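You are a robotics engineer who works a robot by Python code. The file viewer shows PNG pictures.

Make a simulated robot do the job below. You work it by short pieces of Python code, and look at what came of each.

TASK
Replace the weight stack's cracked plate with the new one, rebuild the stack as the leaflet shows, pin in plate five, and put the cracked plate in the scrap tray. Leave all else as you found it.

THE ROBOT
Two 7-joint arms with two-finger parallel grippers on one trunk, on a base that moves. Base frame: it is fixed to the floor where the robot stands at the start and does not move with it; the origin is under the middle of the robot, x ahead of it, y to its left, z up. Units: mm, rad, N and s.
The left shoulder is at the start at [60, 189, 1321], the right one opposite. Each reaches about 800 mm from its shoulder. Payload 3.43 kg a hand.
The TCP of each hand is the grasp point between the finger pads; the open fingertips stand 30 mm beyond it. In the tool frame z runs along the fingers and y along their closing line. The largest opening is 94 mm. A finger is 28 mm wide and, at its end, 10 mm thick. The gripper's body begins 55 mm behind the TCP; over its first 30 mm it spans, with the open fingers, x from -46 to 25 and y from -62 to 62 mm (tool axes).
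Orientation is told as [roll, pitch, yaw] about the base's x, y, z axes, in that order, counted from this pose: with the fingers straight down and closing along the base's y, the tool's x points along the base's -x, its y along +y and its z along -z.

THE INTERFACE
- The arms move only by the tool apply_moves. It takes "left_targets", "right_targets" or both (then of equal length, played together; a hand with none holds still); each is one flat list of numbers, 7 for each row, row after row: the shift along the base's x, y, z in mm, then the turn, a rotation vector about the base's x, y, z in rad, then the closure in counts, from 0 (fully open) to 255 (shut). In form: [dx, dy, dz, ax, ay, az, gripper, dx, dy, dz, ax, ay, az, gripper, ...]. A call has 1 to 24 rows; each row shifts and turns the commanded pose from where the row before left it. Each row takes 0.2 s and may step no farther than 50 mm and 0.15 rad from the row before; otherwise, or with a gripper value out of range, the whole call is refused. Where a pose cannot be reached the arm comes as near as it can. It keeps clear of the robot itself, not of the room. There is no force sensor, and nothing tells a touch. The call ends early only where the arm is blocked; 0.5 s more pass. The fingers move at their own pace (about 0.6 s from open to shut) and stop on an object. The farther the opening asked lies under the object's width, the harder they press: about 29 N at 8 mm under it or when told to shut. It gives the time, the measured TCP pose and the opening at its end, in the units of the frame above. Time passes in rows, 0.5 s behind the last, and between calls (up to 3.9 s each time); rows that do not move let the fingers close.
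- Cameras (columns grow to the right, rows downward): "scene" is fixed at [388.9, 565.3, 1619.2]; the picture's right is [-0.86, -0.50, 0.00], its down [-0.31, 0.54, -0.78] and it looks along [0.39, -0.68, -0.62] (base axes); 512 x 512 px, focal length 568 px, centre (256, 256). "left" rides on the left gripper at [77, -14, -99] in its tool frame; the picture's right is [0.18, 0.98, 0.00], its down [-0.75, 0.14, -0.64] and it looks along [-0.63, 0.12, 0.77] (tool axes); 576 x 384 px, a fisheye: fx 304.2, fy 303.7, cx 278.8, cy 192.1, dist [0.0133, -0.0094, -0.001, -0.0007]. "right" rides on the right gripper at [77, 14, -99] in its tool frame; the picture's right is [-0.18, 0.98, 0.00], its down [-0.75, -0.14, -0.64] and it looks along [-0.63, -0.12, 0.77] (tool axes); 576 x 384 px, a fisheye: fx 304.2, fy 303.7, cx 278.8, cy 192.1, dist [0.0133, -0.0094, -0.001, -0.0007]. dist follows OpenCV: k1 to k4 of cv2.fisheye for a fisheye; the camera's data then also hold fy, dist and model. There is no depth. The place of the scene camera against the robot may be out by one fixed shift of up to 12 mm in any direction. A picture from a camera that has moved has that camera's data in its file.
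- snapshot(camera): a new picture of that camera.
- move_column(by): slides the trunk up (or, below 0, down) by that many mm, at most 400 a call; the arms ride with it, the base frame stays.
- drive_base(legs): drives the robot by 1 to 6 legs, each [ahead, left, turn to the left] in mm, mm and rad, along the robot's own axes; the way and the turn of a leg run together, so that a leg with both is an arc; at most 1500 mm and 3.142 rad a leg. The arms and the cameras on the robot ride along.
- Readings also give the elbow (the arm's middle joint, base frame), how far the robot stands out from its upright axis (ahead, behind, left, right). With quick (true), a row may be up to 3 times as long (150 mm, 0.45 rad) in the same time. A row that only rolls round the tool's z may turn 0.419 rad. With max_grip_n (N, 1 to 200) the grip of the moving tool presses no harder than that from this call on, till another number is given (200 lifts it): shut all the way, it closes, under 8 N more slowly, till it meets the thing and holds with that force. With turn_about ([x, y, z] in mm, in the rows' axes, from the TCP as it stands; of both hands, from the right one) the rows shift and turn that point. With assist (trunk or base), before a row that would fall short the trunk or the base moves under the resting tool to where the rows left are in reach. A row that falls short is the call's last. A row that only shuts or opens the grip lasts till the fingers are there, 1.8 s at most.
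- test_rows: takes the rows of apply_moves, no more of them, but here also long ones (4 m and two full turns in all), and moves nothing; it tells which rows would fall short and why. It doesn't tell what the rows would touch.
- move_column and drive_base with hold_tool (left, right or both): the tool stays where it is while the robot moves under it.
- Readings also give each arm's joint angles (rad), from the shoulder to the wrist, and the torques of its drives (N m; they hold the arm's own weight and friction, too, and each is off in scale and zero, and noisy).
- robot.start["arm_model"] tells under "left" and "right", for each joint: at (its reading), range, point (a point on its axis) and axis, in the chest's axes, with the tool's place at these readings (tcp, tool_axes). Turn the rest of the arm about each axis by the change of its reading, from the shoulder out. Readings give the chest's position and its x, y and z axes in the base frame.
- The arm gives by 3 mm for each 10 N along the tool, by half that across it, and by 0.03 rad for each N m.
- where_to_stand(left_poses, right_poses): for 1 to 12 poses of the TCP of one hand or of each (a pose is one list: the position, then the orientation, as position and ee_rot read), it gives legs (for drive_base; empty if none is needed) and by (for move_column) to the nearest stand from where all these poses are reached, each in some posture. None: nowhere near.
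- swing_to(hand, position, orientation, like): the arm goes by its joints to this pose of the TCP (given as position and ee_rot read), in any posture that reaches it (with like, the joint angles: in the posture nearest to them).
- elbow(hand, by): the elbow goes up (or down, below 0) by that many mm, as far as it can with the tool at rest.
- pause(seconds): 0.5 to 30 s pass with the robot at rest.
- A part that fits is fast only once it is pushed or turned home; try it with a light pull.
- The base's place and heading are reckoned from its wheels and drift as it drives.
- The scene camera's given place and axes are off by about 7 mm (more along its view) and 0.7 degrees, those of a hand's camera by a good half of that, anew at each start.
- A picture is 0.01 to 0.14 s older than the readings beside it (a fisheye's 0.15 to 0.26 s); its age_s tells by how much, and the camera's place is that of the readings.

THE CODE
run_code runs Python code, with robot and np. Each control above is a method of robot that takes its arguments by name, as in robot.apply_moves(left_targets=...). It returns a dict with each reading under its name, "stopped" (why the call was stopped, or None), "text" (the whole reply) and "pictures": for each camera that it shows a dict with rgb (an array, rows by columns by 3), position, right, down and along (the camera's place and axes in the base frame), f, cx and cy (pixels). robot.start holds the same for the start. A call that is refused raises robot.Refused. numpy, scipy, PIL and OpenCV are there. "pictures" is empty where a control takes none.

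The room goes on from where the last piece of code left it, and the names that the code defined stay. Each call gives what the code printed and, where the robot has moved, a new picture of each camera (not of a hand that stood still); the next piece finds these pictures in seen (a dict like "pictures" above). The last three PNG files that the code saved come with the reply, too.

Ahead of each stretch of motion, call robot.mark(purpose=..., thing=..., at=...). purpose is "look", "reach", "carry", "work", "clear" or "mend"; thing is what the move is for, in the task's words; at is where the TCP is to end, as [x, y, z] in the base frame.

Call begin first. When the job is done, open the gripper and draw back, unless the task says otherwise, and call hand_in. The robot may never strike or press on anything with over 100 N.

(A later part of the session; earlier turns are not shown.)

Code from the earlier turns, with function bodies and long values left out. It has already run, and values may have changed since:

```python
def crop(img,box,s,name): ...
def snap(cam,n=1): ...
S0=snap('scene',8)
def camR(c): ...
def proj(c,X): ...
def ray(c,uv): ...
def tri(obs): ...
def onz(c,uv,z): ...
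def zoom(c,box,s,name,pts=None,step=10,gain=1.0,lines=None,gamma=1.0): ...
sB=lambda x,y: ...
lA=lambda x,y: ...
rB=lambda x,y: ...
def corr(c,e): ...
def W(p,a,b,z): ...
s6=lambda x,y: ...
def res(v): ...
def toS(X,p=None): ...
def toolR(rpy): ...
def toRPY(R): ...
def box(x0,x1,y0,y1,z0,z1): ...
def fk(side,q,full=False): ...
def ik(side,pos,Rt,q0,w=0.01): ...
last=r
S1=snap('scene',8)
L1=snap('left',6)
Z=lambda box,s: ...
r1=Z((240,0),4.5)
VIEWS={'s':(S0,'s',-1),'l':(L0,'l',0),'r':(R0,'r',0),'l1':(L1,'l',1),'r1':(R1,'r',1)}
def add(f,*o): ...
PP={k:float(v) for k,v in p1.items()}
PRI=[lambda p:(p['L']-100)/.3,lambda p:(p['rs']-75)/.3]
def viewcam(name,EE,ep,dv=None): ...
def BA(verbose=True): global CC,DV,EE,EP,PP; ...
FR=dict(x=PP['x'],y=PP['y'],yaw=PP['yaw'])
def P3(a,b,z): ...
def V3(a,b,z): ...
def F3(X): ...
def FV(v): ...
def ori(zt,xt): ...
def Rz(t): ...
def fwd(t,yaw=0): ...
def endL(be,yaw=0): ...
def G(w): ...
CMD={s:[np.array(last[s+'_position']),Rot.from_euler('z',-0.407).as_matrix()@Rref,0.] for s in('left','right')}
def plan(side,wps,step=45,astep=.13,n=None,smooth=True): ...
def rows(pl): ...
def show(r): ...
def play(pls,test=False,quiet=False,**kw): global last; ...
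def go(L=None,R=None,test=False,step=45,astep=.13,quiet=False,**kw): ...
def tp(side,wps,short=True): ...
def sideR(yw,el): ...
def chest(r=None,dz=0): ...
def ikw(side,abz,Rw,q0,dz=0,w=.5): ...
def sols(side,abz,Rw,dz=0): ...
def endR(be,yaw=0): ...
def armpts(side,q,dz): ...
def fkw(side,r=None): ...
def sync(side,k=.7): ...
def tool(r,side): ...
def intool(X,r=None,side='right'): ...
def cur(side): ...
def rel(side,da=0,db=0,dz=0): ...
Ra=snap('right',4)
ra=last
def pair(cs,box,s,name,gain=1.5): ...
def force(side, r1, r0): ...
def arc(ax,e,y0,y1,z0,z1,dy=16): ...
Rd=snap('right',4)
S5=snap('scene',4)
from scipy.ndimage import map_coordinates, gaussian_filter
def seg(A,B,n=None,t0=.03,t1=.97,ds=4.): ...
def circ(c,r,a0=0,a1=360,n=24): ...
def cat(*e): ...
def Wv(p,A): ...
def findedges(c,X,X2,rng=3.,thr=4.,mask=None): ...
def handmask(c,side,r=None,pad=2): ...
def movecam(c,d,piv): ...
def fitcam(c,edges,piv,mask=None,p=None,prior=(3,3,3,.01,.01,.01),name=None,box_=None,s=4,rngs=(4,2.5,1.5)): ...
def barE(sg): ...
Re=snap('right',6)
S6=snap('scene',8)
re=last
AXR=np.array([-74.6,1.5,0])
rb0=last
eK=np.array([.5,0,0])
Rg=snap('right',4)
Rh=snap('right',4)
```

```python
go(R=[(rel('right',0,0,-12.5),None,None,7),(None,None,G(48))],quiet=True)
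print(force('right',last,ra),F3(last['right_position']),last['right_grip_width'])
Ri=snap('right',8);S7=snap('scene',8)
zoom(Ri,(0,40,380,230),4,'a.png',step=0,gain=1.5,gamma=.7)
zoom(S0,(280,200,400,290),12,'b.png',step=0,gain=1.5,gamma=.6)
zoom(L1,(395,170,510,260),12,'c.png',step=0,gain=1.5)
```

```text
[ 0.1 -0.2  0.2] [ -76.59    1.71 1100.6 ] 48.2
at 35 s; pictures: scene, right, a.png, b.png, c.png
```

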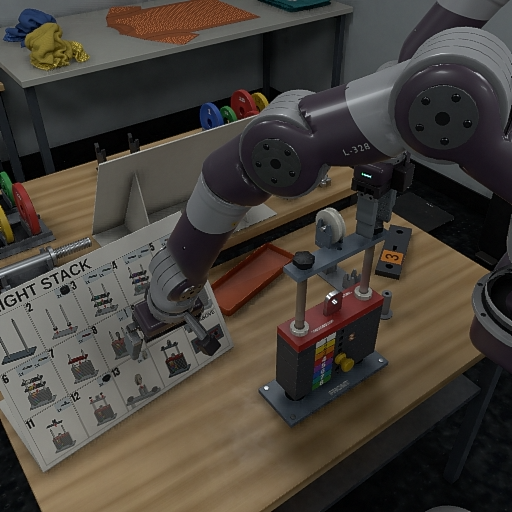

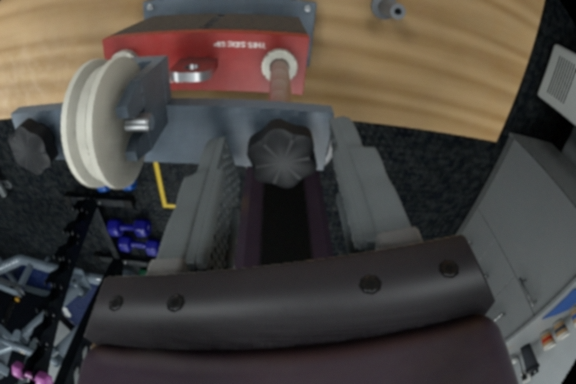

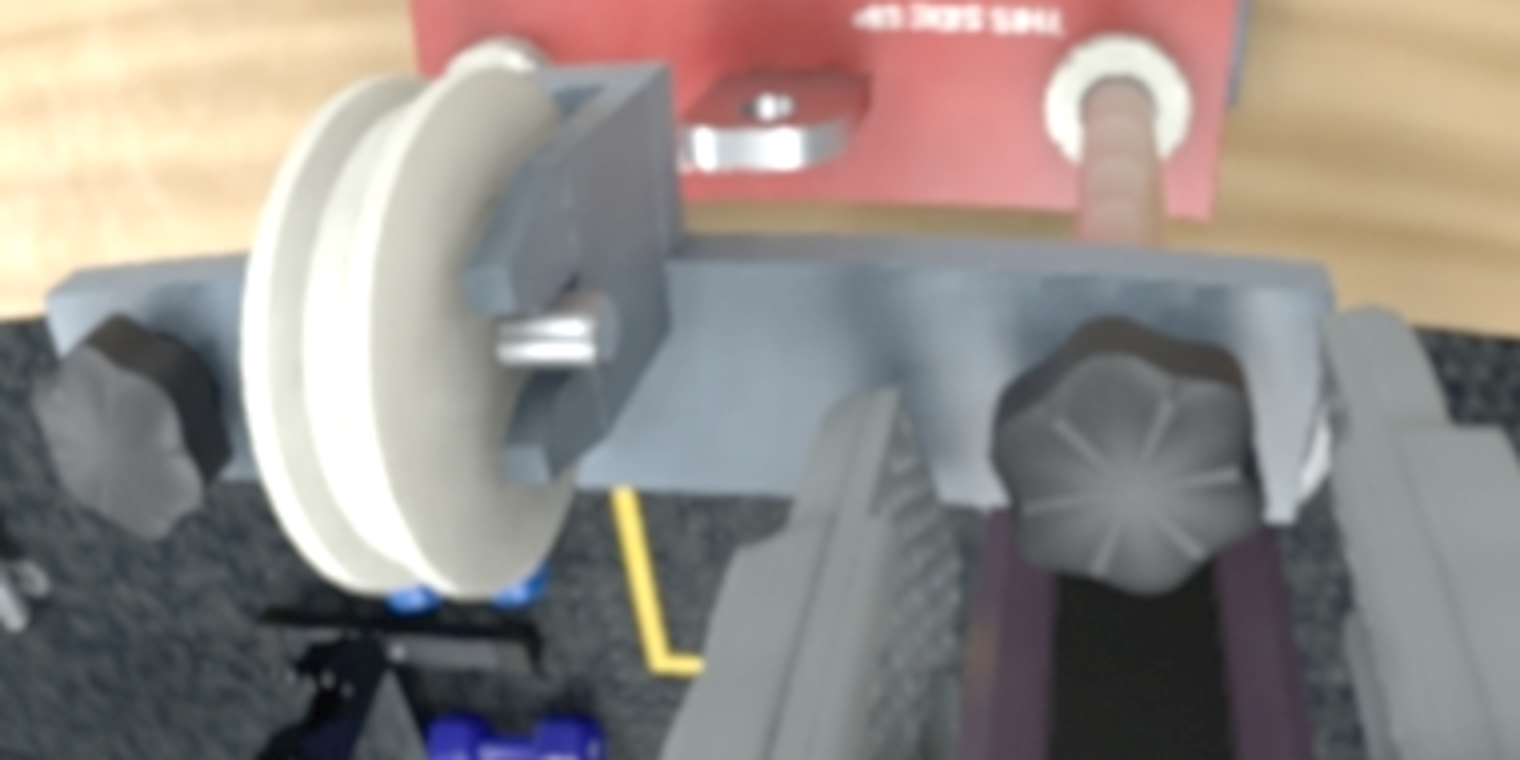

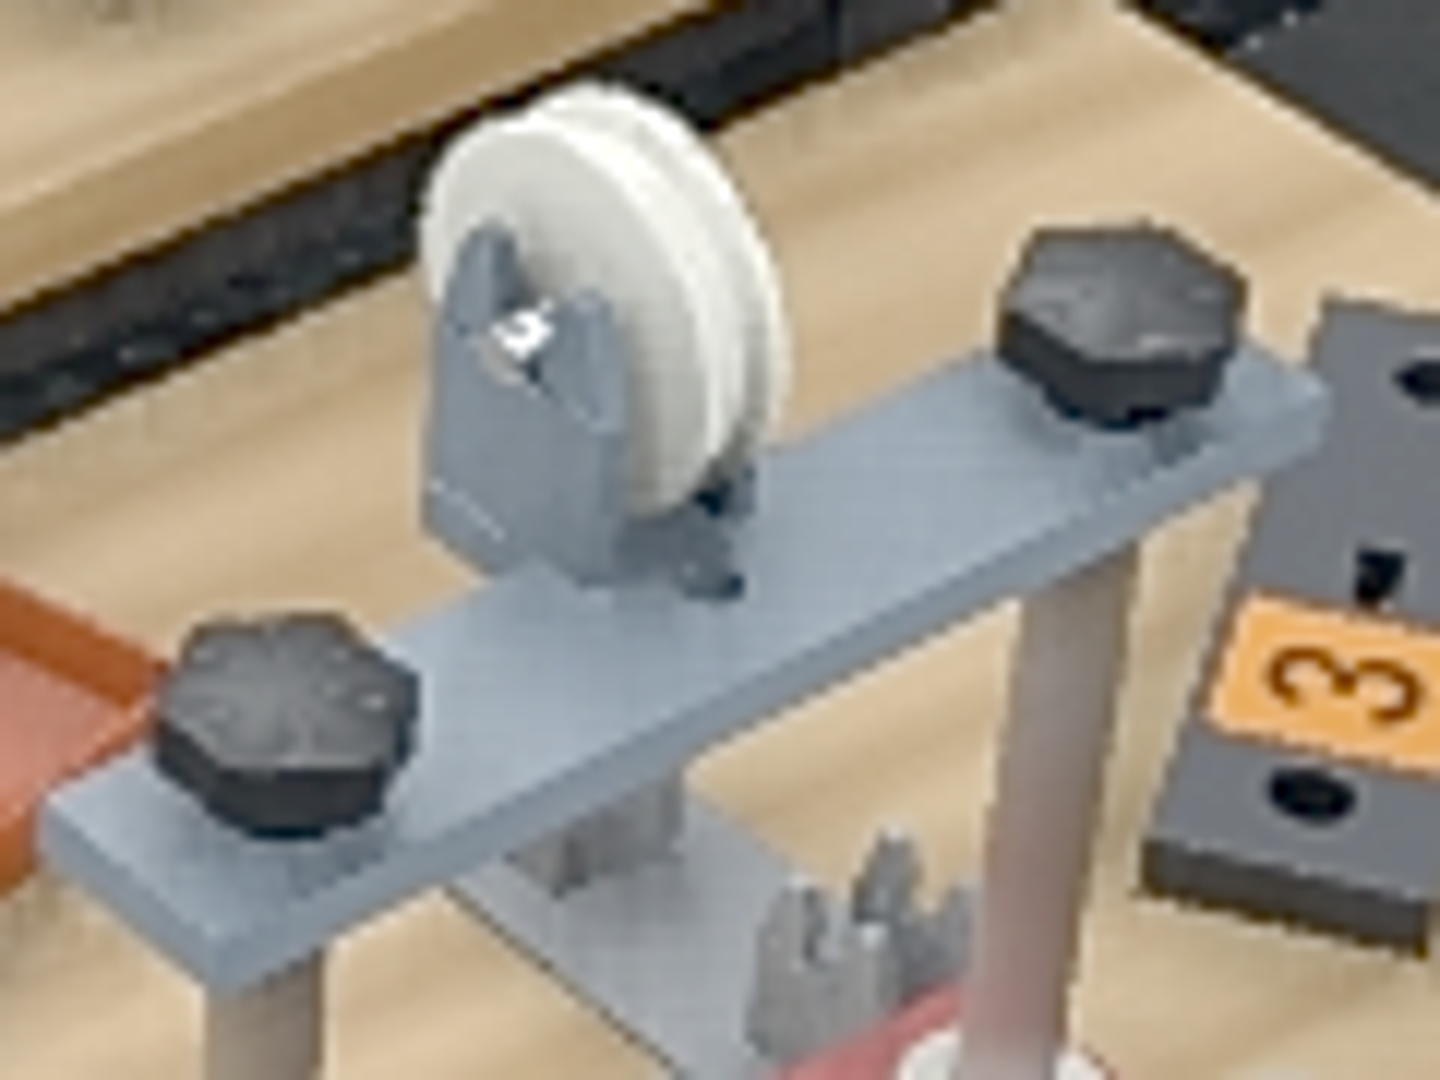

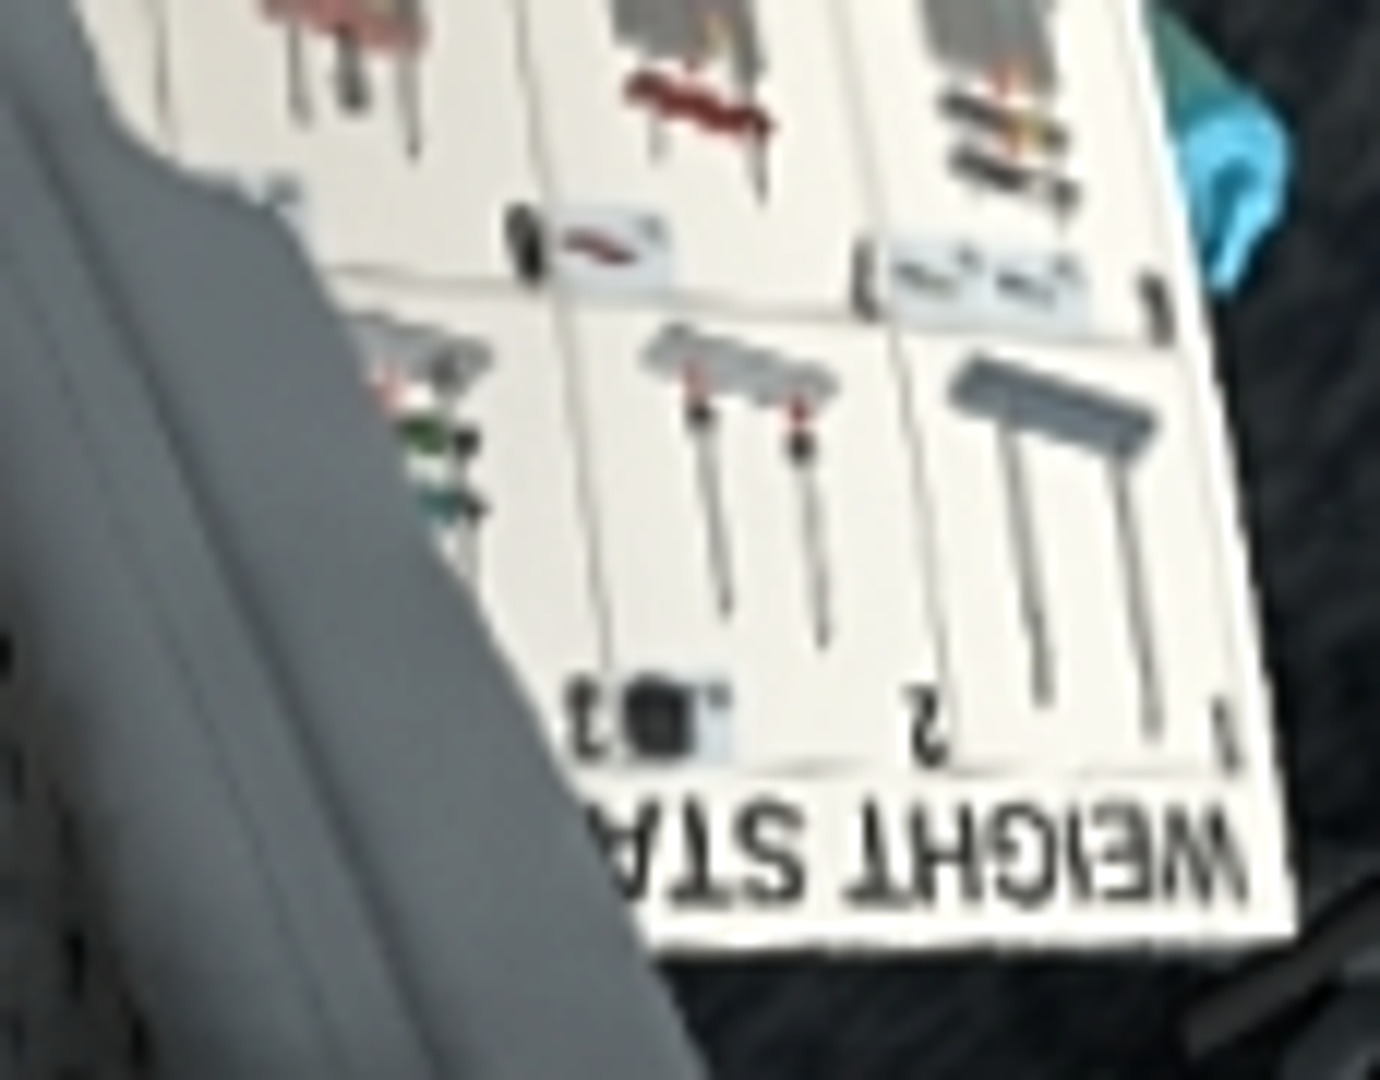

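```python
AXR=np.array([-74.7,1.5,0]); eK=np.array([0.,0,0])
go(R=[((AXR[0],AXR[1],1094.2),None,None,6),(None,None,255)],quiet=True)
rb1=last; print(force('right',last,ra),last['right_grip_width'])
y0=195
for y1 in(135,45):
    go(R=arc(AXR,eK,y0,y1,1098.5,1098.5,8.2),astep=.145,quiet=True); y0=y1
    F=force('right',last,rb1); print(y1,F,F3(last['right_position']),last['right_joint torques'][-1],np.degrees(last['right_ee_rot'][2]-FR['yaw']))
    if F[2]>-6 or abs(last['right_joint torques'][-1])>.3: break
Rj=snap('right',4)
```

```text
[-1.3  1.7  3.4] 32.1
135 [ -1.7  -1.  -17.3] [ -75.06    0.48 1095.9 ] 0.05 134.80428381198087
45 [  0.5  -3.8 -17.8] [ -75.79   -0.18 1095.9 ] 0.03 45.02179731498088
at 41 s; pictures: scene, right
```

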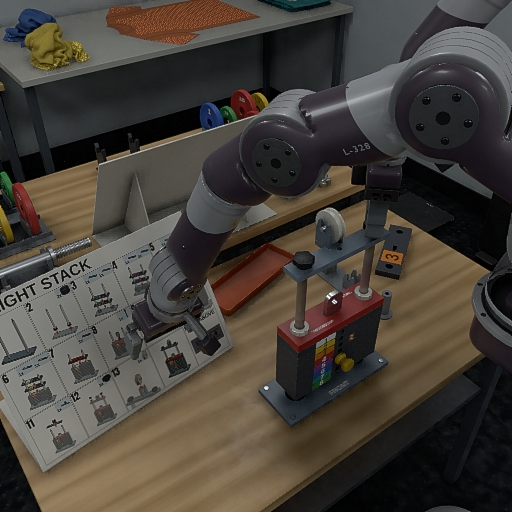

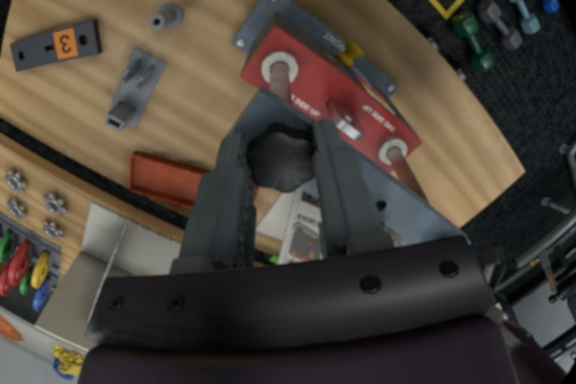

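```python
def vprof(c,u0,u1,v0,v1):
    a=c['rgb'][v0:v1,u0:u1].astype(float).mean(1); 
    from scipy.interpolate import CubicSpline
    s=np.arange(0,v1-v0-1,.02); g=np.linalg.norm(CubicSpline(np.arange(v1-v0),gaussian_filter(a,(0.7,0)))(s,1),axis=1)
    return v0+s[g.argmax()]
for nm,c in(('Ra',Ra),('Rd',Rd),('Rg',Rg),('Rh',Rh),('Ri',Ri),('Re',Re)):
    print(nm,'collar top',round(vprof(c,275,283,42,54),2),'bar edge L',round(vprof(c,250,262,94,107),2),'bar edge R',round(vprof(c,296,306,96,108),2),'knob near lobe',round(vprof(c,274,279,113,125),2),'knob far lobe',round(vprof(c,282,288,183,198),2))
pair([S1,S7],(345,200,400,250),12,'b.png')
```

```text
Ra collar top 48.98 bar edge L 105.18 bar edge R 97.9 knob near lobe 117.82 knob far lobe 196.12
Rd collar top 47.92 bar edge L 99.62 bar edge R 102.14 knob near lobe 118.04 knob far lobe 190.18
Rg collar top 50.72 bar edge L 94.86 bar edge R 104.6 knob near lobe 121.38 knob far lobe 192.76
Rh collar top 48.5 bar edge L 97.84 bar edge R 101.68 knob near lobe 117.12 knob far lobe 187.2
Ri collar top 49.14 bar edge L 99.12 bar edge R 102.7 knob near lobe 118.44 knob far lobe 187.48
Re collar top 49.04 bar edge L 99.82 bar edge R 103.48 knob near lobe 118.22 knob far lobe 189.66
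at 41 s; pictures: b.png
```

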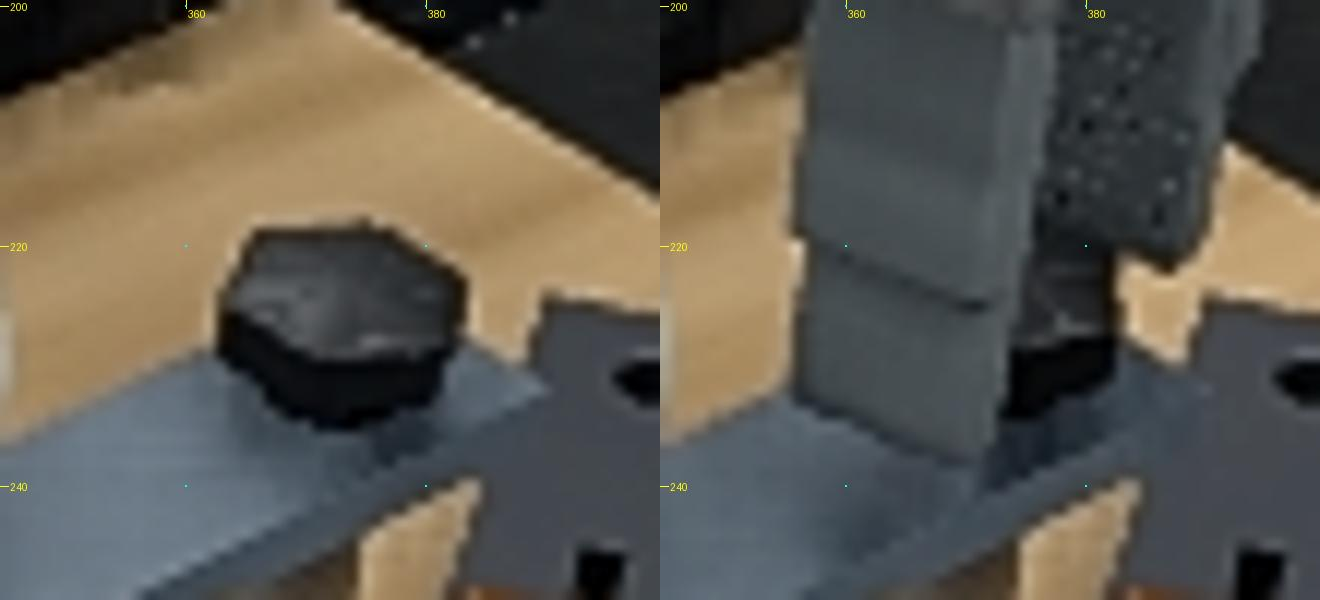

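```python
pair([S6,S7],(366,218,390,242),30,'b.png',gain=2.2)
for u in range(375,383):
    print(u,[ (round(vprof(c,u,u+1,224,231),2),round(vprof(c,u,u+1,230,239),2)) for c in(S1,S6,S7)])
for c in(S6,S7): print(c['rgb'][224:238,376:382].mean(2).round(0).T)
```

```text
375 [(np.float64(229.34), np.float64(235.2)), (np.float64(229.98), np.float64(234.92)), (np.float64(228.82), np.float64(234.58))]
376 [(np.float64(228.98), np.float64(234.74)), (np.float64(229.48), np.float64(234.52)), (np.float64(228.72), np.float64(234.44))]
377 [(np.float64(229.0), np.float64(234.46)), (np.float64(228.72), np.float64(234.3)), (np.float64(228.62), np.float64(233.52))]
378 [(np.float64(228.94), np.float64(237.98)), (np.float64(228.6), np.float64(237.98)), (np.float64(227.68), np.float64(237.98))]
379 [(np.float64(229.98), np.float64(237.98)), (np.float64(228.64), np.float64(237.98)), (np.float64(227.62), np.float64(237.98))]
380 [(np.float64(228.86), np.float64(233.4)), (np.float64(228.46), np.float64(232.54)), (np.float64(227.62), np.float64(232.4))]
381 [(np.float64(228.64), np.float64(232.44)), (np.float64(227.74), np.float64(232.42)), (np.float64(227.58), np.float64(231.8))]
382 [(np.float64(229.98), np.float64(230.0)), (np.float64(227.54), np.float64(232.08)), (np.float64(227.46), np.float64(231.18))]
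[[31. 34. 26. 25. 34. 24.  4.  6.  6.  6.  1. 23. 21. 20.]
 [28. 27. 33. 35. 47.  4.  4.  5.  4.  5. 10. 23. 20. 17.]
 [26. 28. 27. 50. 46.  4.  5.  7.  5. 17. 29. 23. 22. 21.]
 [21. 25. 25. 38. 40.  4.  6.  7.  4. 22. 34. 32. 32. 26.]
 [17. 23. 24. 35. 27.  5.  8.  7.  4. 30. 31. 31. 31. 39.]
 [15. 17. 21. 28. 12.  5.  7.  5.  6. 48. 36. 33. 31. 56.]]
[[36. 27. 26. 30. 45.  4.  6.  7.  6.  5.  8. 24. 24. 22.]
 [31. 35. 27. 37. 37.  4.  6.  7.  5.  4. 22. 22. 22. 20.]
 [27. 29. 55. 56. 20.  4.  7.  7.  6. 26. 31. 30. 30. 27.]
 [25. 27. 32. 55.  4.  4.  7.  6.  4. 32. 32. 32. 31. 28.]
 [23. 26. 27. 50.  5.  7.  7.  4. 11. 31. 31. 30. 31. 39.]
 [17. 21. 23. 32.  4.  6.  6.  4. 27. 45. 35. 34. 31. 57.]]
at 41 s; pictures: b.png
```

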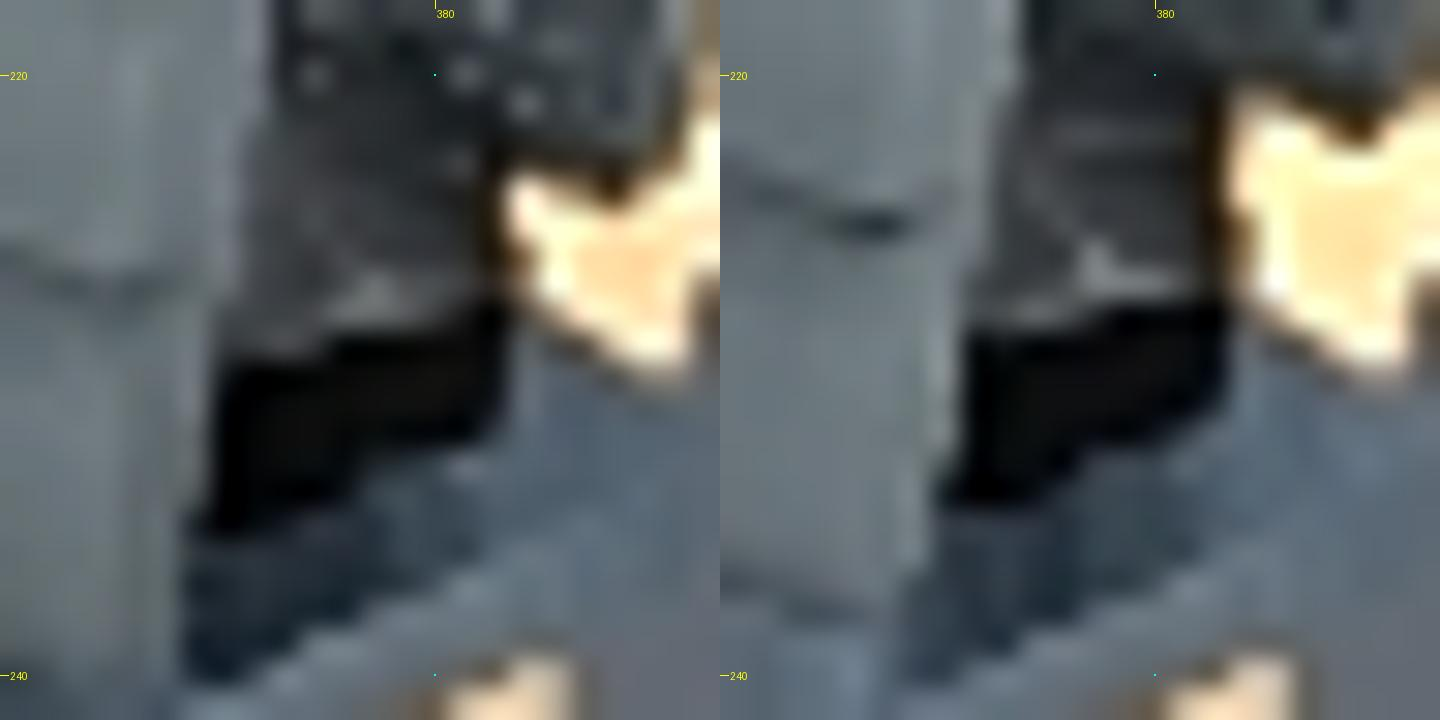

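```python
PITCH=1.25
def roll(ax,y0,y1,z0,z1,g=None):
    n=int(np.ceil(abs(y1-y0)/23.5))
    return [((ax[0],ax[1],z0+(z1-z0)*i/n),fwd(0,y0+(y1-y0)*i/n),g) for i in range(1,n+1)]
net={'R':345.}
go(R=roll(AXR,45,195,1097.3,1097.8),astep=.415,quiet=True); net['R']+=150
print(net,force('right',last,ra),F3(last['right_position']))
def unscrew(k,ax,z0,y0,y1,ref):
    zg=z0+net[k]/360*PITCH
    go(R=[((ax[0],ax[1],zg+1.5),None,G(47))]+roll(ax,y1,y0,zg+1.5,zg)+[(None,None,255)],astep=.415,quiet=True)
    w=last['right_grip_width']; za=F3(last['right_position'])[2]
    ze=zg+(y1-y0)/360*PITCH+3.5
    go(R=roll(ax,y0,y1,zg+.8,ze),astep=.415,quiet=True); net[k]+=y1-y0
    F=force('right',last,ref); z=F3(last['right_position'])[2]
    print(k,net[k],'w',w,last['right_grip_width'],'F',F,'z',round(za,1),round(z,1),'cmd',round(ze,1),last['stopped'])
    return F[2]>-5
for i in range(2):
    if unscrew('R',AXR,1093.6,-105,195,ra): break
Rk=snap('right',4);S8=snap('scene',4)
pair([Rg,Rk],(200,60,370,230),4.5,'a.png')
pair([S5,S8],(345,200,400,250),12,'b.png')
```

```text
{'R': 495.0} [ -1.    1.5 -10.5] [ -76.03    1.24 1096.5 ]
R 795.0 w 32.1 32.1 F [ -0.4  -1.7 -15.7] z 1096.8 1098.9 cmd 1099.9 None
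R 1095.0 w 32.1 32.1 F [ -0.2  -1.9 -14.7] z 1099.4 1099.7 cmd 1100.9 None
at 57 s; pictures: scene, right, a.png, b.png
```

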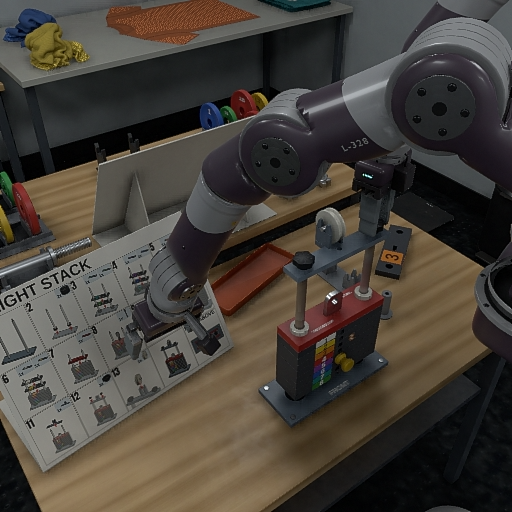

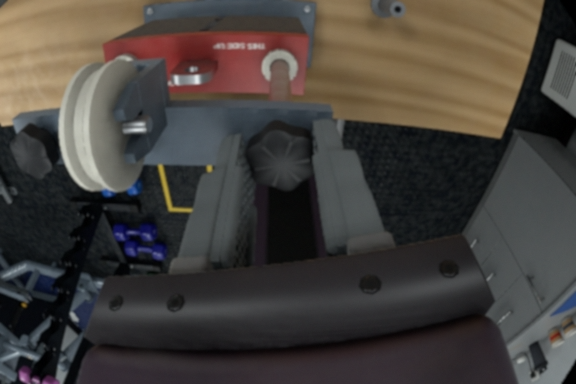

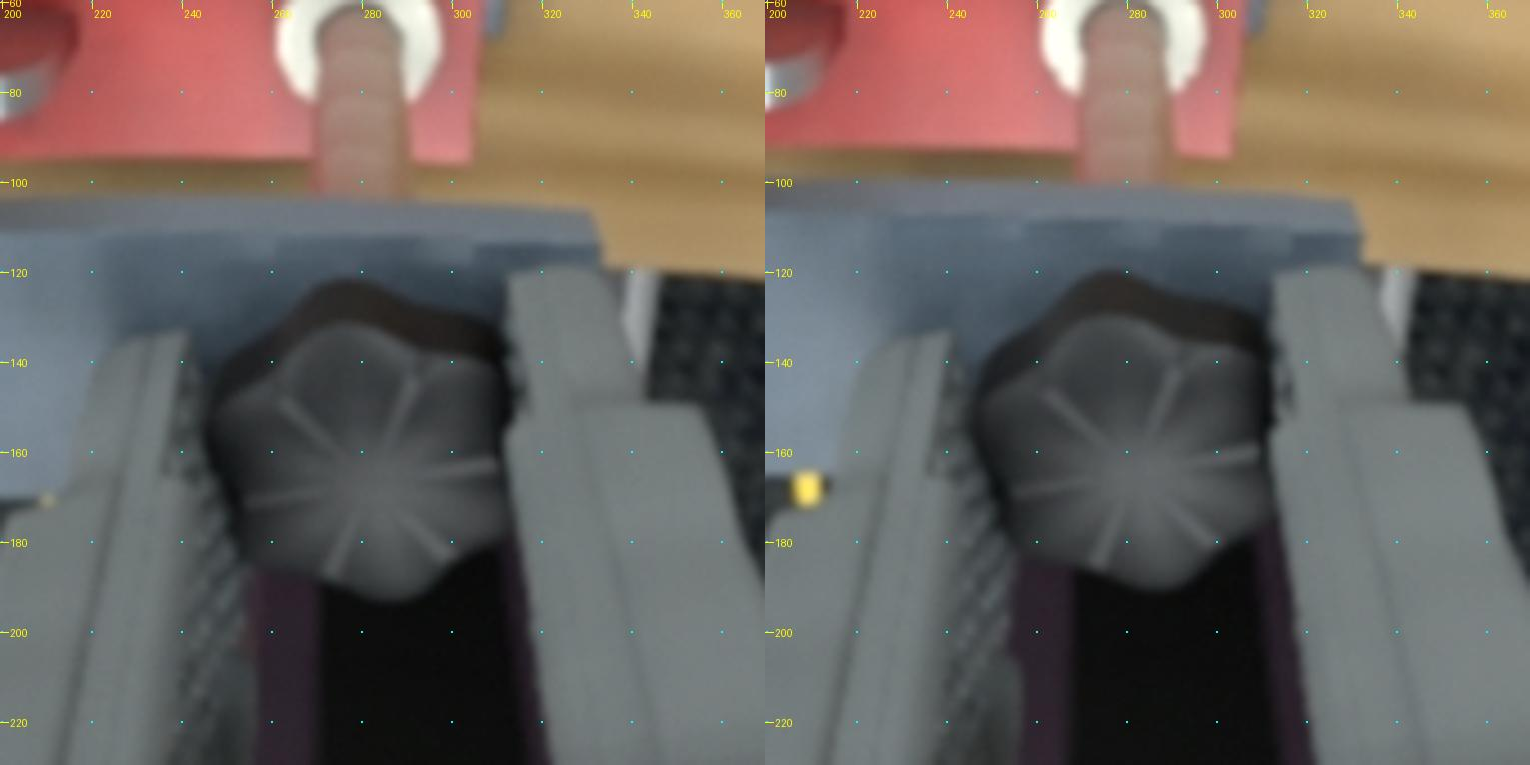

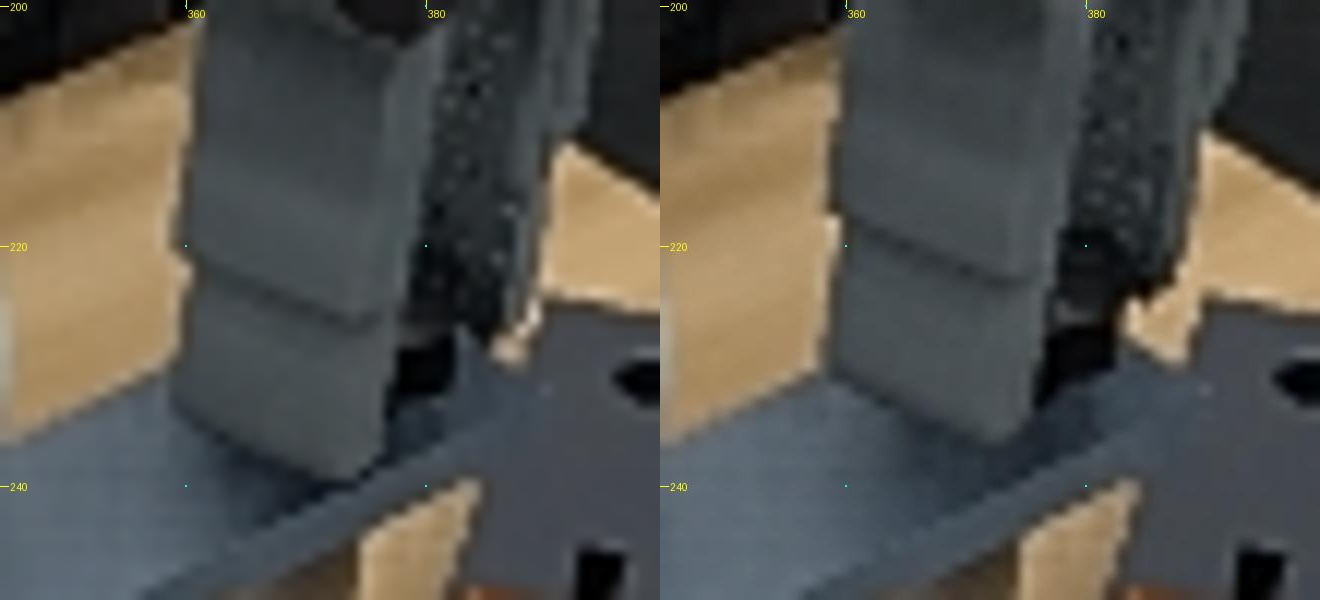

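```python
for i in range(4):
    free_=unscrew('R',AXR,1092.8,-105,195,ra)
    if free_: break
Rk=snap('right',4);S8=snap('scene',4)
pair([Rg,Rk],(200,60,370,230),4.5,'a.png')
pair([S5,S8],(345,200,400,250),12,'b.png')
```

```text
R 1395.0 w 32.1 32.1 F [ -1.2  -2.7 -14.1] z 1100.8 1100.5 cmd 1101.1 None
R 1695.0 w 31.9 31.9 F [-0.  -0.3 -0.2] z 1102.0 1106.0 cmd 1102.2 None
at 70 s; pictures: scene, right, a.png, b.png
```

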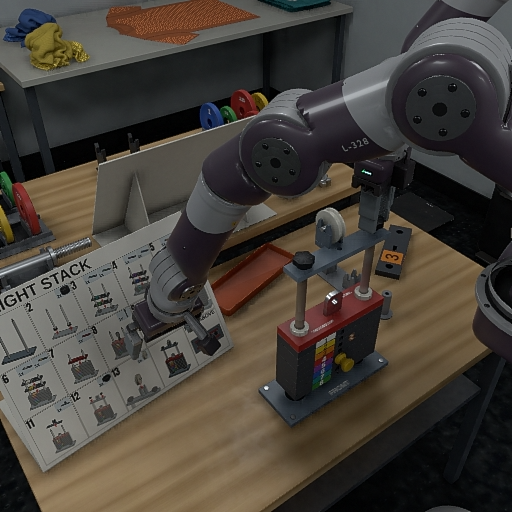

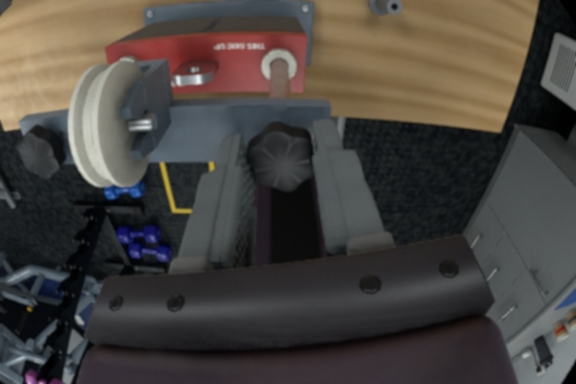

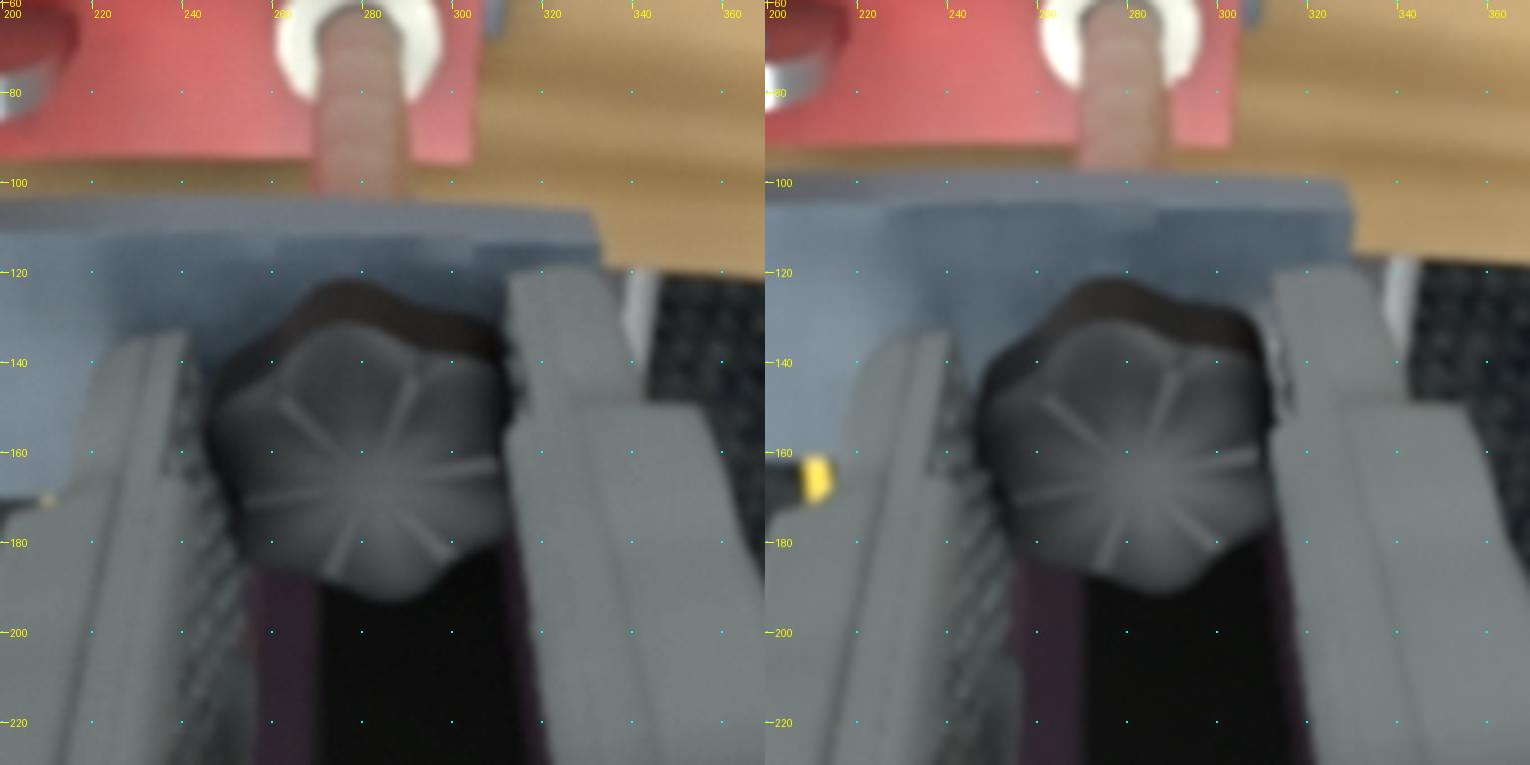

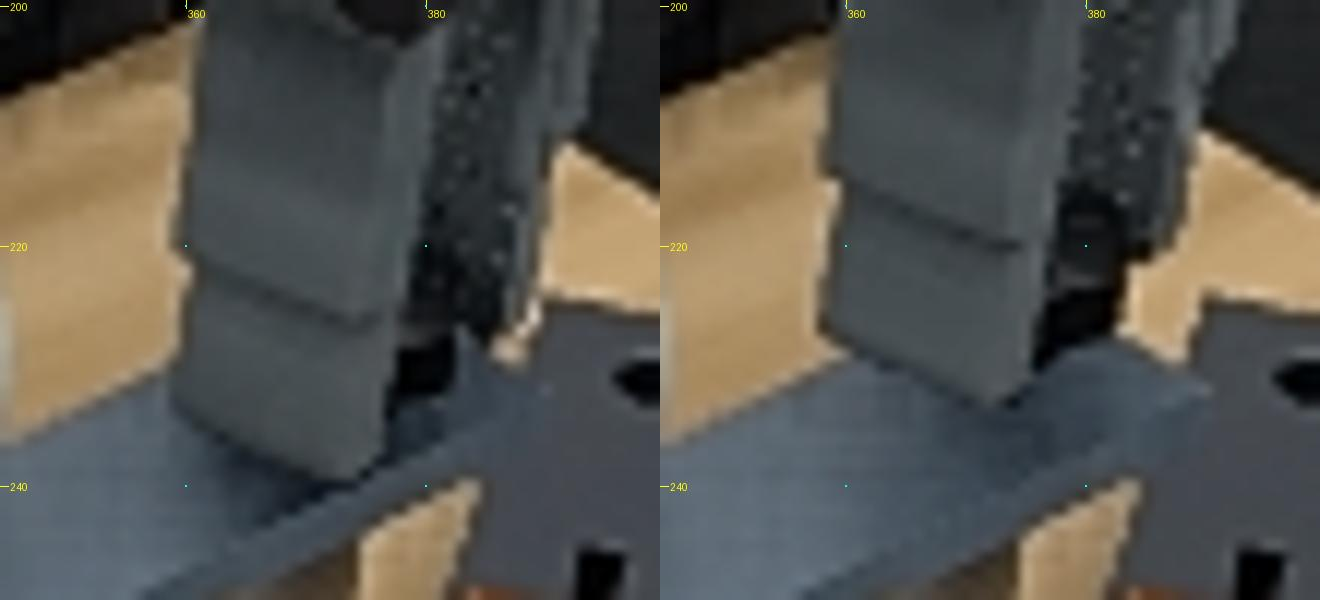

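```python
def syncz(side,k=.8):
    e=FV(np.array(last[side+'_position'])-CMD[side][0]); CMD[side][0]=CMD[side][0]+V3(0,0,k*e[2])
syncz('right',1.0)
Rfree_R=Rk; rfree_R=last
KP1=np.array([-335,25])
w=[(rel('right',0,0,22),None,None,15),((-170,5,1110),fwd(0,160)),((-290,20,950),fwd(0,110)),((KP1[0],KP1[1],840),fwd(0,80)),((KP1[0],KP1[1],790),fwd(0,75),None,30)]
go(R=w,test=True)
robot.mark(purpose="carry",thing="right knob",at=list(P3(KP1[0],KP1[1],776)))
go(R=w)
Rl=snap('right',4);S9=snap('scene',6); rl=last
zoom(S9,(350,190,500,340),7,'a.png',step=20,gain=1.4)
```

```text
right 21 every row is in reach
left at [270.5 119.7 936. ] err [ 0.3 -0.1  0. ] rot err deg [ 0.36  0.05 -0.05] w 94.0 q [0.503, 0.937, 0.92, 0.801, 1.124, 0.229, -1.587] tq [-0.26, -15.08, -8.58, -3.98, 0.16, -0.06, 0.02] elbow [ 192. -104. 1347.]
right at [-334.9   26.   788.4] err [ 0.1  1.  -1.6] rot err deg [ 0.3  -0.22  0.22] w 31.9 q [0.054, 1.403, 0.625, 0.956, -0.021, 0.159, -1.337] tq [0.21, -15.72, -6.31, -1.88, 0.04, 0.04, 0.01] elbow [-331.  -54. 1260.]
t 75.4 stopped None chest [-128.6 -395.6 1332.6]
at 75 s; pictures: scene, right, a.png
```

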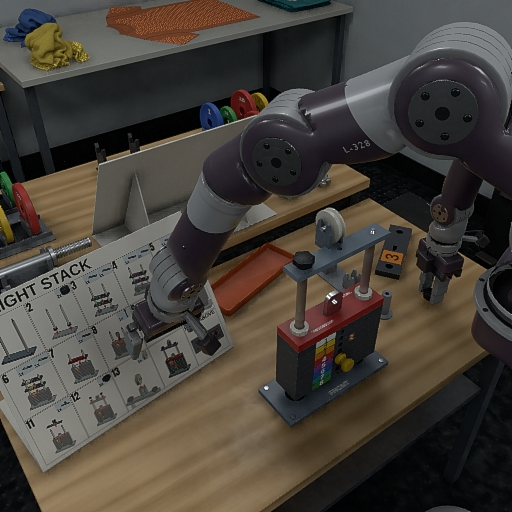

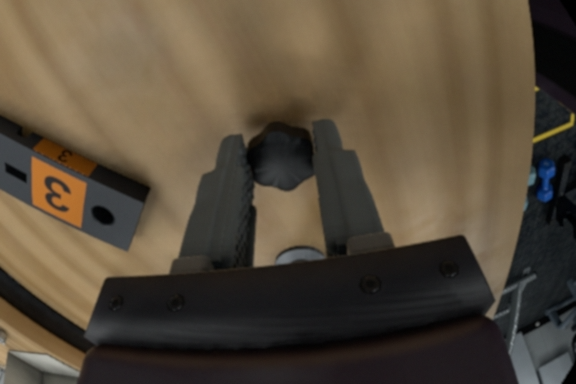

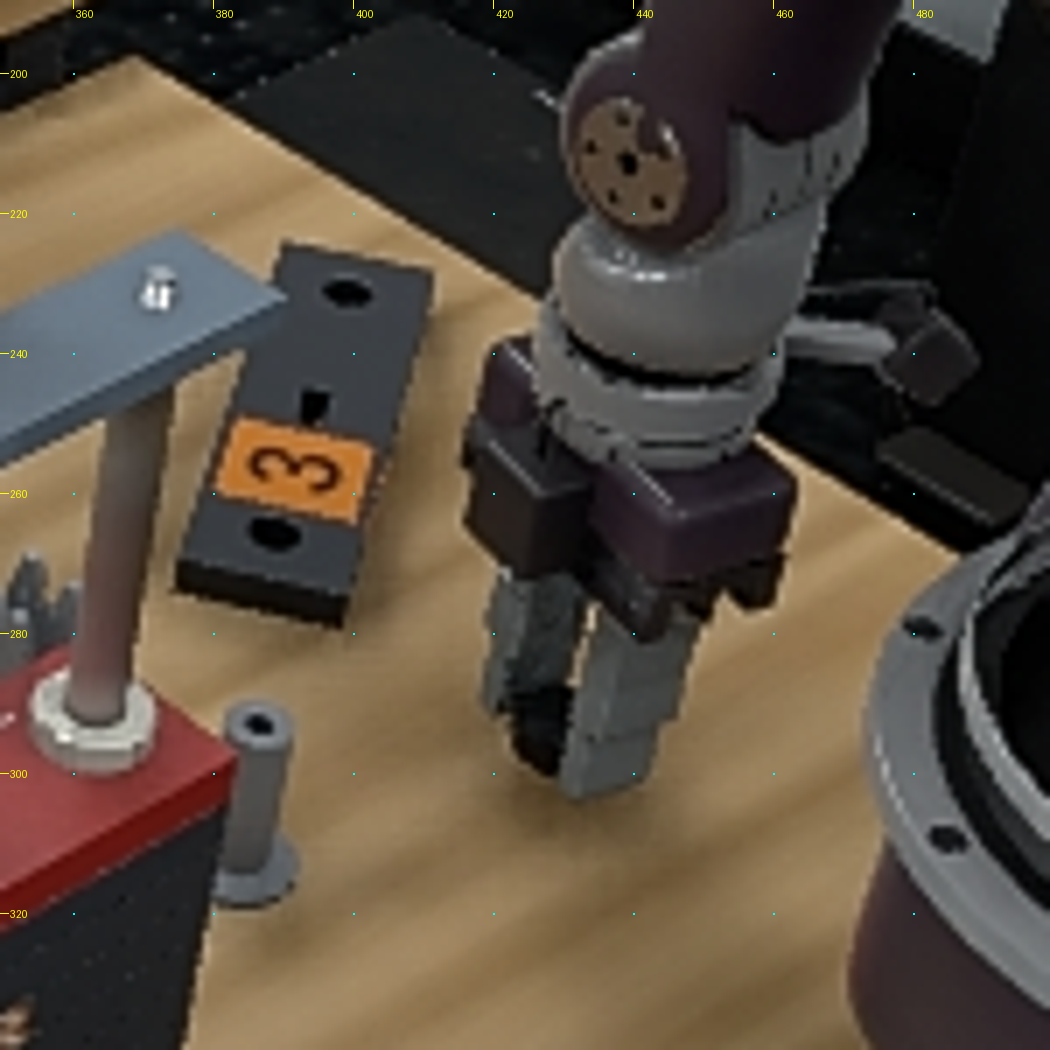

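```python
zoom(Rl,(0,100,170,260),7,'a.png',step=20,gain=2.0)
VIEWS['rl']=(Rl,'r',1)
add(lambda p:W(p,p['n1a'],p['n1b'],p['nz']),('rl',(102.5,215)))
PRI.append(lambda p:(np.hypot(p['n1a']-p['n2a'],p['n1b']-p['n2b'])-150)/.2)
def NPl(p,u,v,dz=0):
    c=np.array([p['n1a']+p['n2a'],p['n1b']+p['n2b']])/2; e=np.array([p['n1a']-p['n2a'],p['n1b']-p['n2b']]); e/=np.linalg.norm(e)
    q=c+u*e+v*np.array([-e[1],e[0]]); return W(p,q[0],q[1],p['nz']+dz)
s9=Z((350,190),7)
add(lambda p:NPl(p,100,-p['Wd']),('s',s9(350,596)),('r1',r1(355,447)))
add(lambda p:NPl(p,100,p['Wd']),('s',s9(175,562)),('r1',r1(424,515)))
add(lambda p:NPl(p,-100,-p['Wd']),('s',s9(436,268)),('r1',r1(78,670)))
add(lambda p:NPl(p,-100,p['Wd']),('s',s9(282,241)),('r1',r1(148,731)))
BA()
zoom(CC['rl'],(0,100,170,260),7,'a.png',step=20,gain=2.0,pts=[NPl(PP,100,s*28.3,d) for s in(-1,1) for d in(0,-16)]+[NPl(PP,75,0),NPl(PP,0,0)])
```

```text
s 25 rms 0.28 worst 0.7 [100.  28. 780.]
l 18 rms 0.59 worst 1.3 [100. -28. 921.]
r 14 rms 0.55 worst 1.2 [-100.   28.  921.]
l1 12 rms 0.29 worst 0.7 [-100.  -28.  921.]
r1 22 rms 0.44 worst 1.0 [-124.   50.  751.]
r2 9 rms 0.41 worst 0.9 [-100.  -18. 1061.]
r3 7 rms 0.29 worst 0.5 [-100.   18. 1061.]
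rl 1 rms 0.11 worst 0.1 [-342.  155.  757.]
{'x': (652.8, 1.1), 'y': (-133.6, 1.4), 'yaw': (-0.4212, 0.0026), 'L': (99.6, 0.3), 'Wd': (28.4, 0.2), 'zt': (920.8, 2.1), 'BL': (124.2, 0.5), 'BW': (49.5, 0.4), 'zb': (750.7, 2.3), 'boL': (112.7, 0.4), 'boW': (39.9, 0.4), 'zbo': (755.7, 2.3), 'rs': (75.0, 0.2), 'zk': (1077.5, 1.9), 'CL': (99.8, 0.3), 'CW': (17.9, 0.2), 'zc': (1061.2, 1.9), 'zcol': (930.4, 2.1), 'zbot': (779.8, 2.3), 'pha': (-225.4, 0.7), 'phb': (60.0, 0.8), 'phz': (800.9, 2.4), 'n1a': (-342.3, 0.8), 'n1b': (155.0, 1.1), 'n2a': (-467.9, 0.9), 'n2b': (237.0, 1.2), 'nz': (756.5, 2.4), 'sha': (-225.7, 0.9), 'shb': (240.3, 1.8), 'shz': (794.2, 3.1)}
s [-15.81  -8.23  14.31  -0.14  -0.35  -0.39]
l [ 2.43 -2.37 -2.85 -0.19 -0.02  0.19]
r [ 0.52 -1.87 -0.77  0.14 -0.13 -0.44]
ep [ 6.14  1.12 -0.48]
at 75 s; pictures: a.png
```

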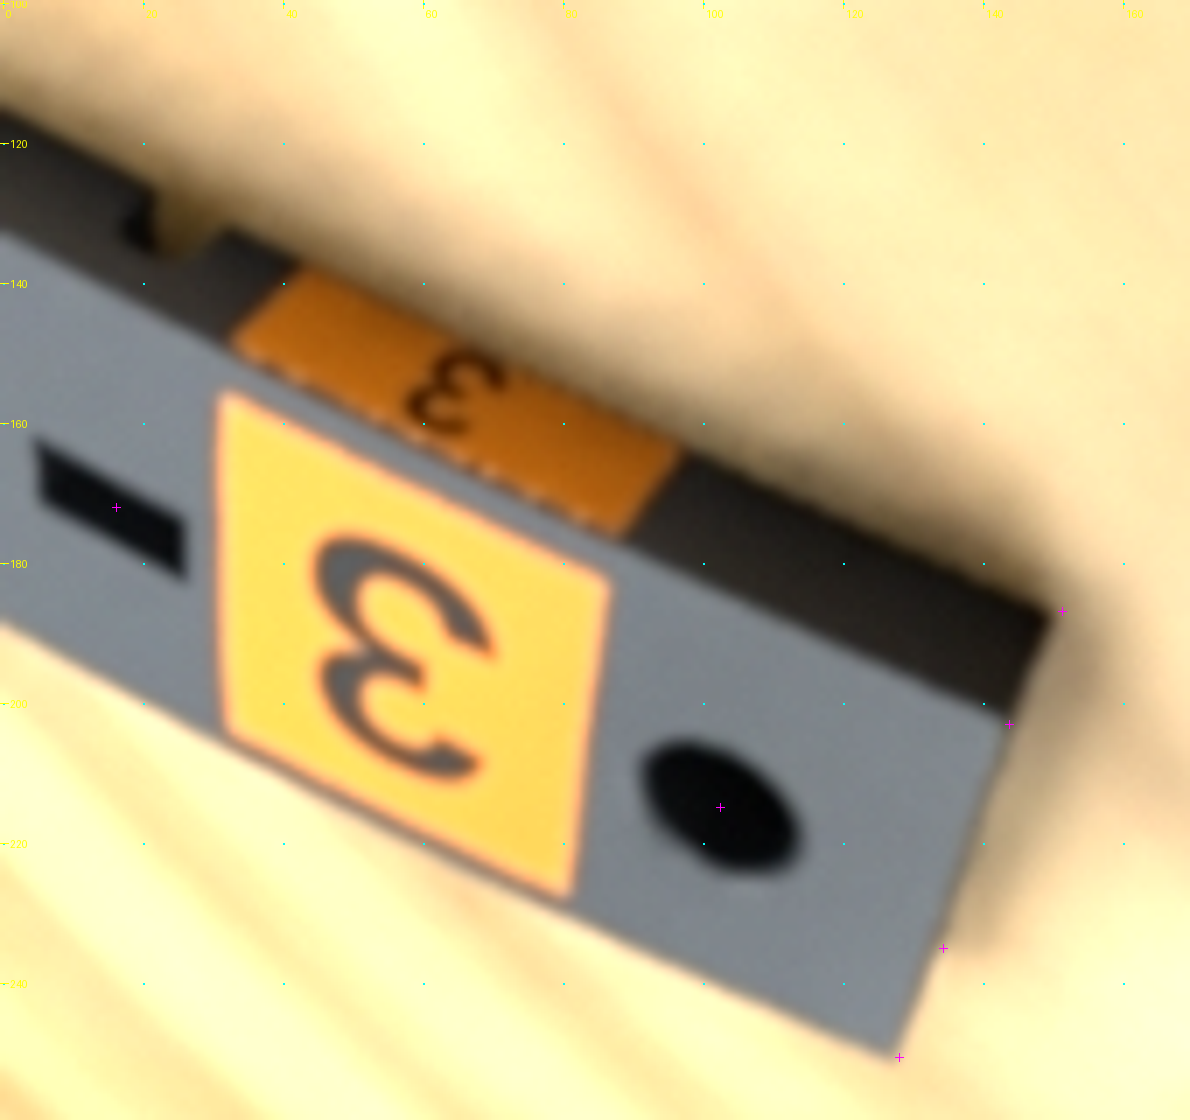

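```python
go(R=[(rel('right',0,0,-12.5),None,None,7)],quiet=True)
for i in range(4):
    F=force('right',last,rl); print(cur('right'),F3(last['right_position']),F)
    if F[2]>3.0: break
    go(R=[(rel('right',0,0,-2),None,None,7)],quiet=True)
```

```text
[-335.    25.   777.5] [-334.54   24.97  778.8 ] [ 1.1 -0.   0.1]
[-335.    25.   775.5] [-334.76   24.96  778.3 ] [-0.8  0.4  1.9]
[-335.    25.   773.5] [-334.37   25.11  776.3 ] [-1.1 -0.1  8.1]
at 77 s; pictures: scene, right
```

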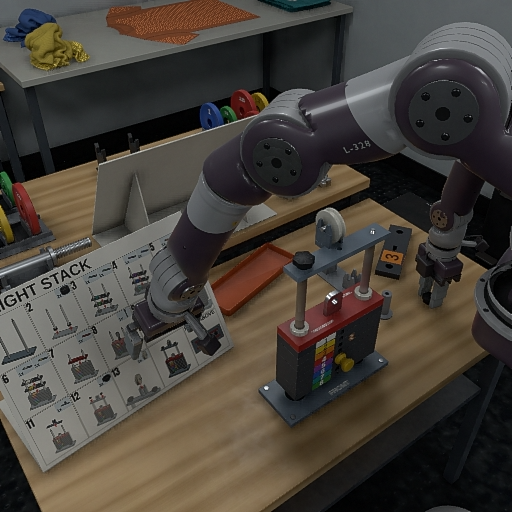

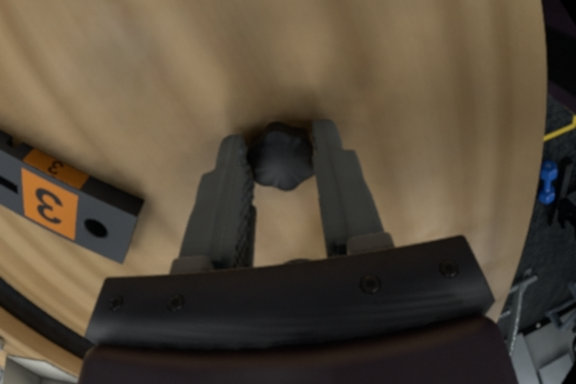

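```python
KP1=np.array([-335,25,776.]); Rpark1=snap('right',4)
robot.mark(purpose="clear",thing="right knob",at=list(P3(-335,25,830)))
go(R=[(rel('right',0,0,2),None,G(52))],quiet=True)
kl=F3(W(PP,75,0,PP['zk'])); print(kl)
Rw=[((-335,25,830),None,None,30),((-300,10,1000),fwd(0,85)),((-250,0,1130),fwd(0,90),G(56))]
Lw=[((230,70,1060),fwd(12,-20)),((140,20,1150),fwd(0,-75),G(70)),((kl[0],kl[1],1140),fwd(0,-120),G(52)),((kl[0],kl[1],1116),None,None,15)]
go(Lw,Rw,test=True)
robot.mark(purpose="reach",thing="left knob",at=list(P3(kl[0],kl[1],1094)))
go(Lw,Rw)
L3=snap('left',6); l3r=last
zoom(L3,(160,20,400,220),5,'b.png',step=20,gain=1.5)
```

```text
[  76.01   -0.08 1077.52]
left 21 every row is in reach
right 21 every row is in reach
left at [  77.7   -1.9 1116.5] err [ 1.7 -1.8  0.5] rot err deg [0.18 0.04 0.07] w 52.1 q [0.038, 0.279, 0.628, 1.787, -0.005, 0.447, -2.136] tq [-0.66, -10.77, -8.21, -3.06, 0.05, -0.17, 0.05] elbow [  68. -147. 1550.]
right at [-248.2    0.6 1130.7] err [1.8 0.6 0.7] rot err deg [-0.23 -0.23 -0.06] w 55.8 q [-0.197, 0.25, 0.614, 1.787, -0.01, 0.487, -1.354] tq [0.67, -10.7, -9.07, -4.14, 0.11, 0.13, -0.03] elbow [-281. -156. 1558.]
t 82.6 stopped None chest [-129.9 -396.6 1327.6]
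at 83 s; pictures: scene, right, left, b.png
```

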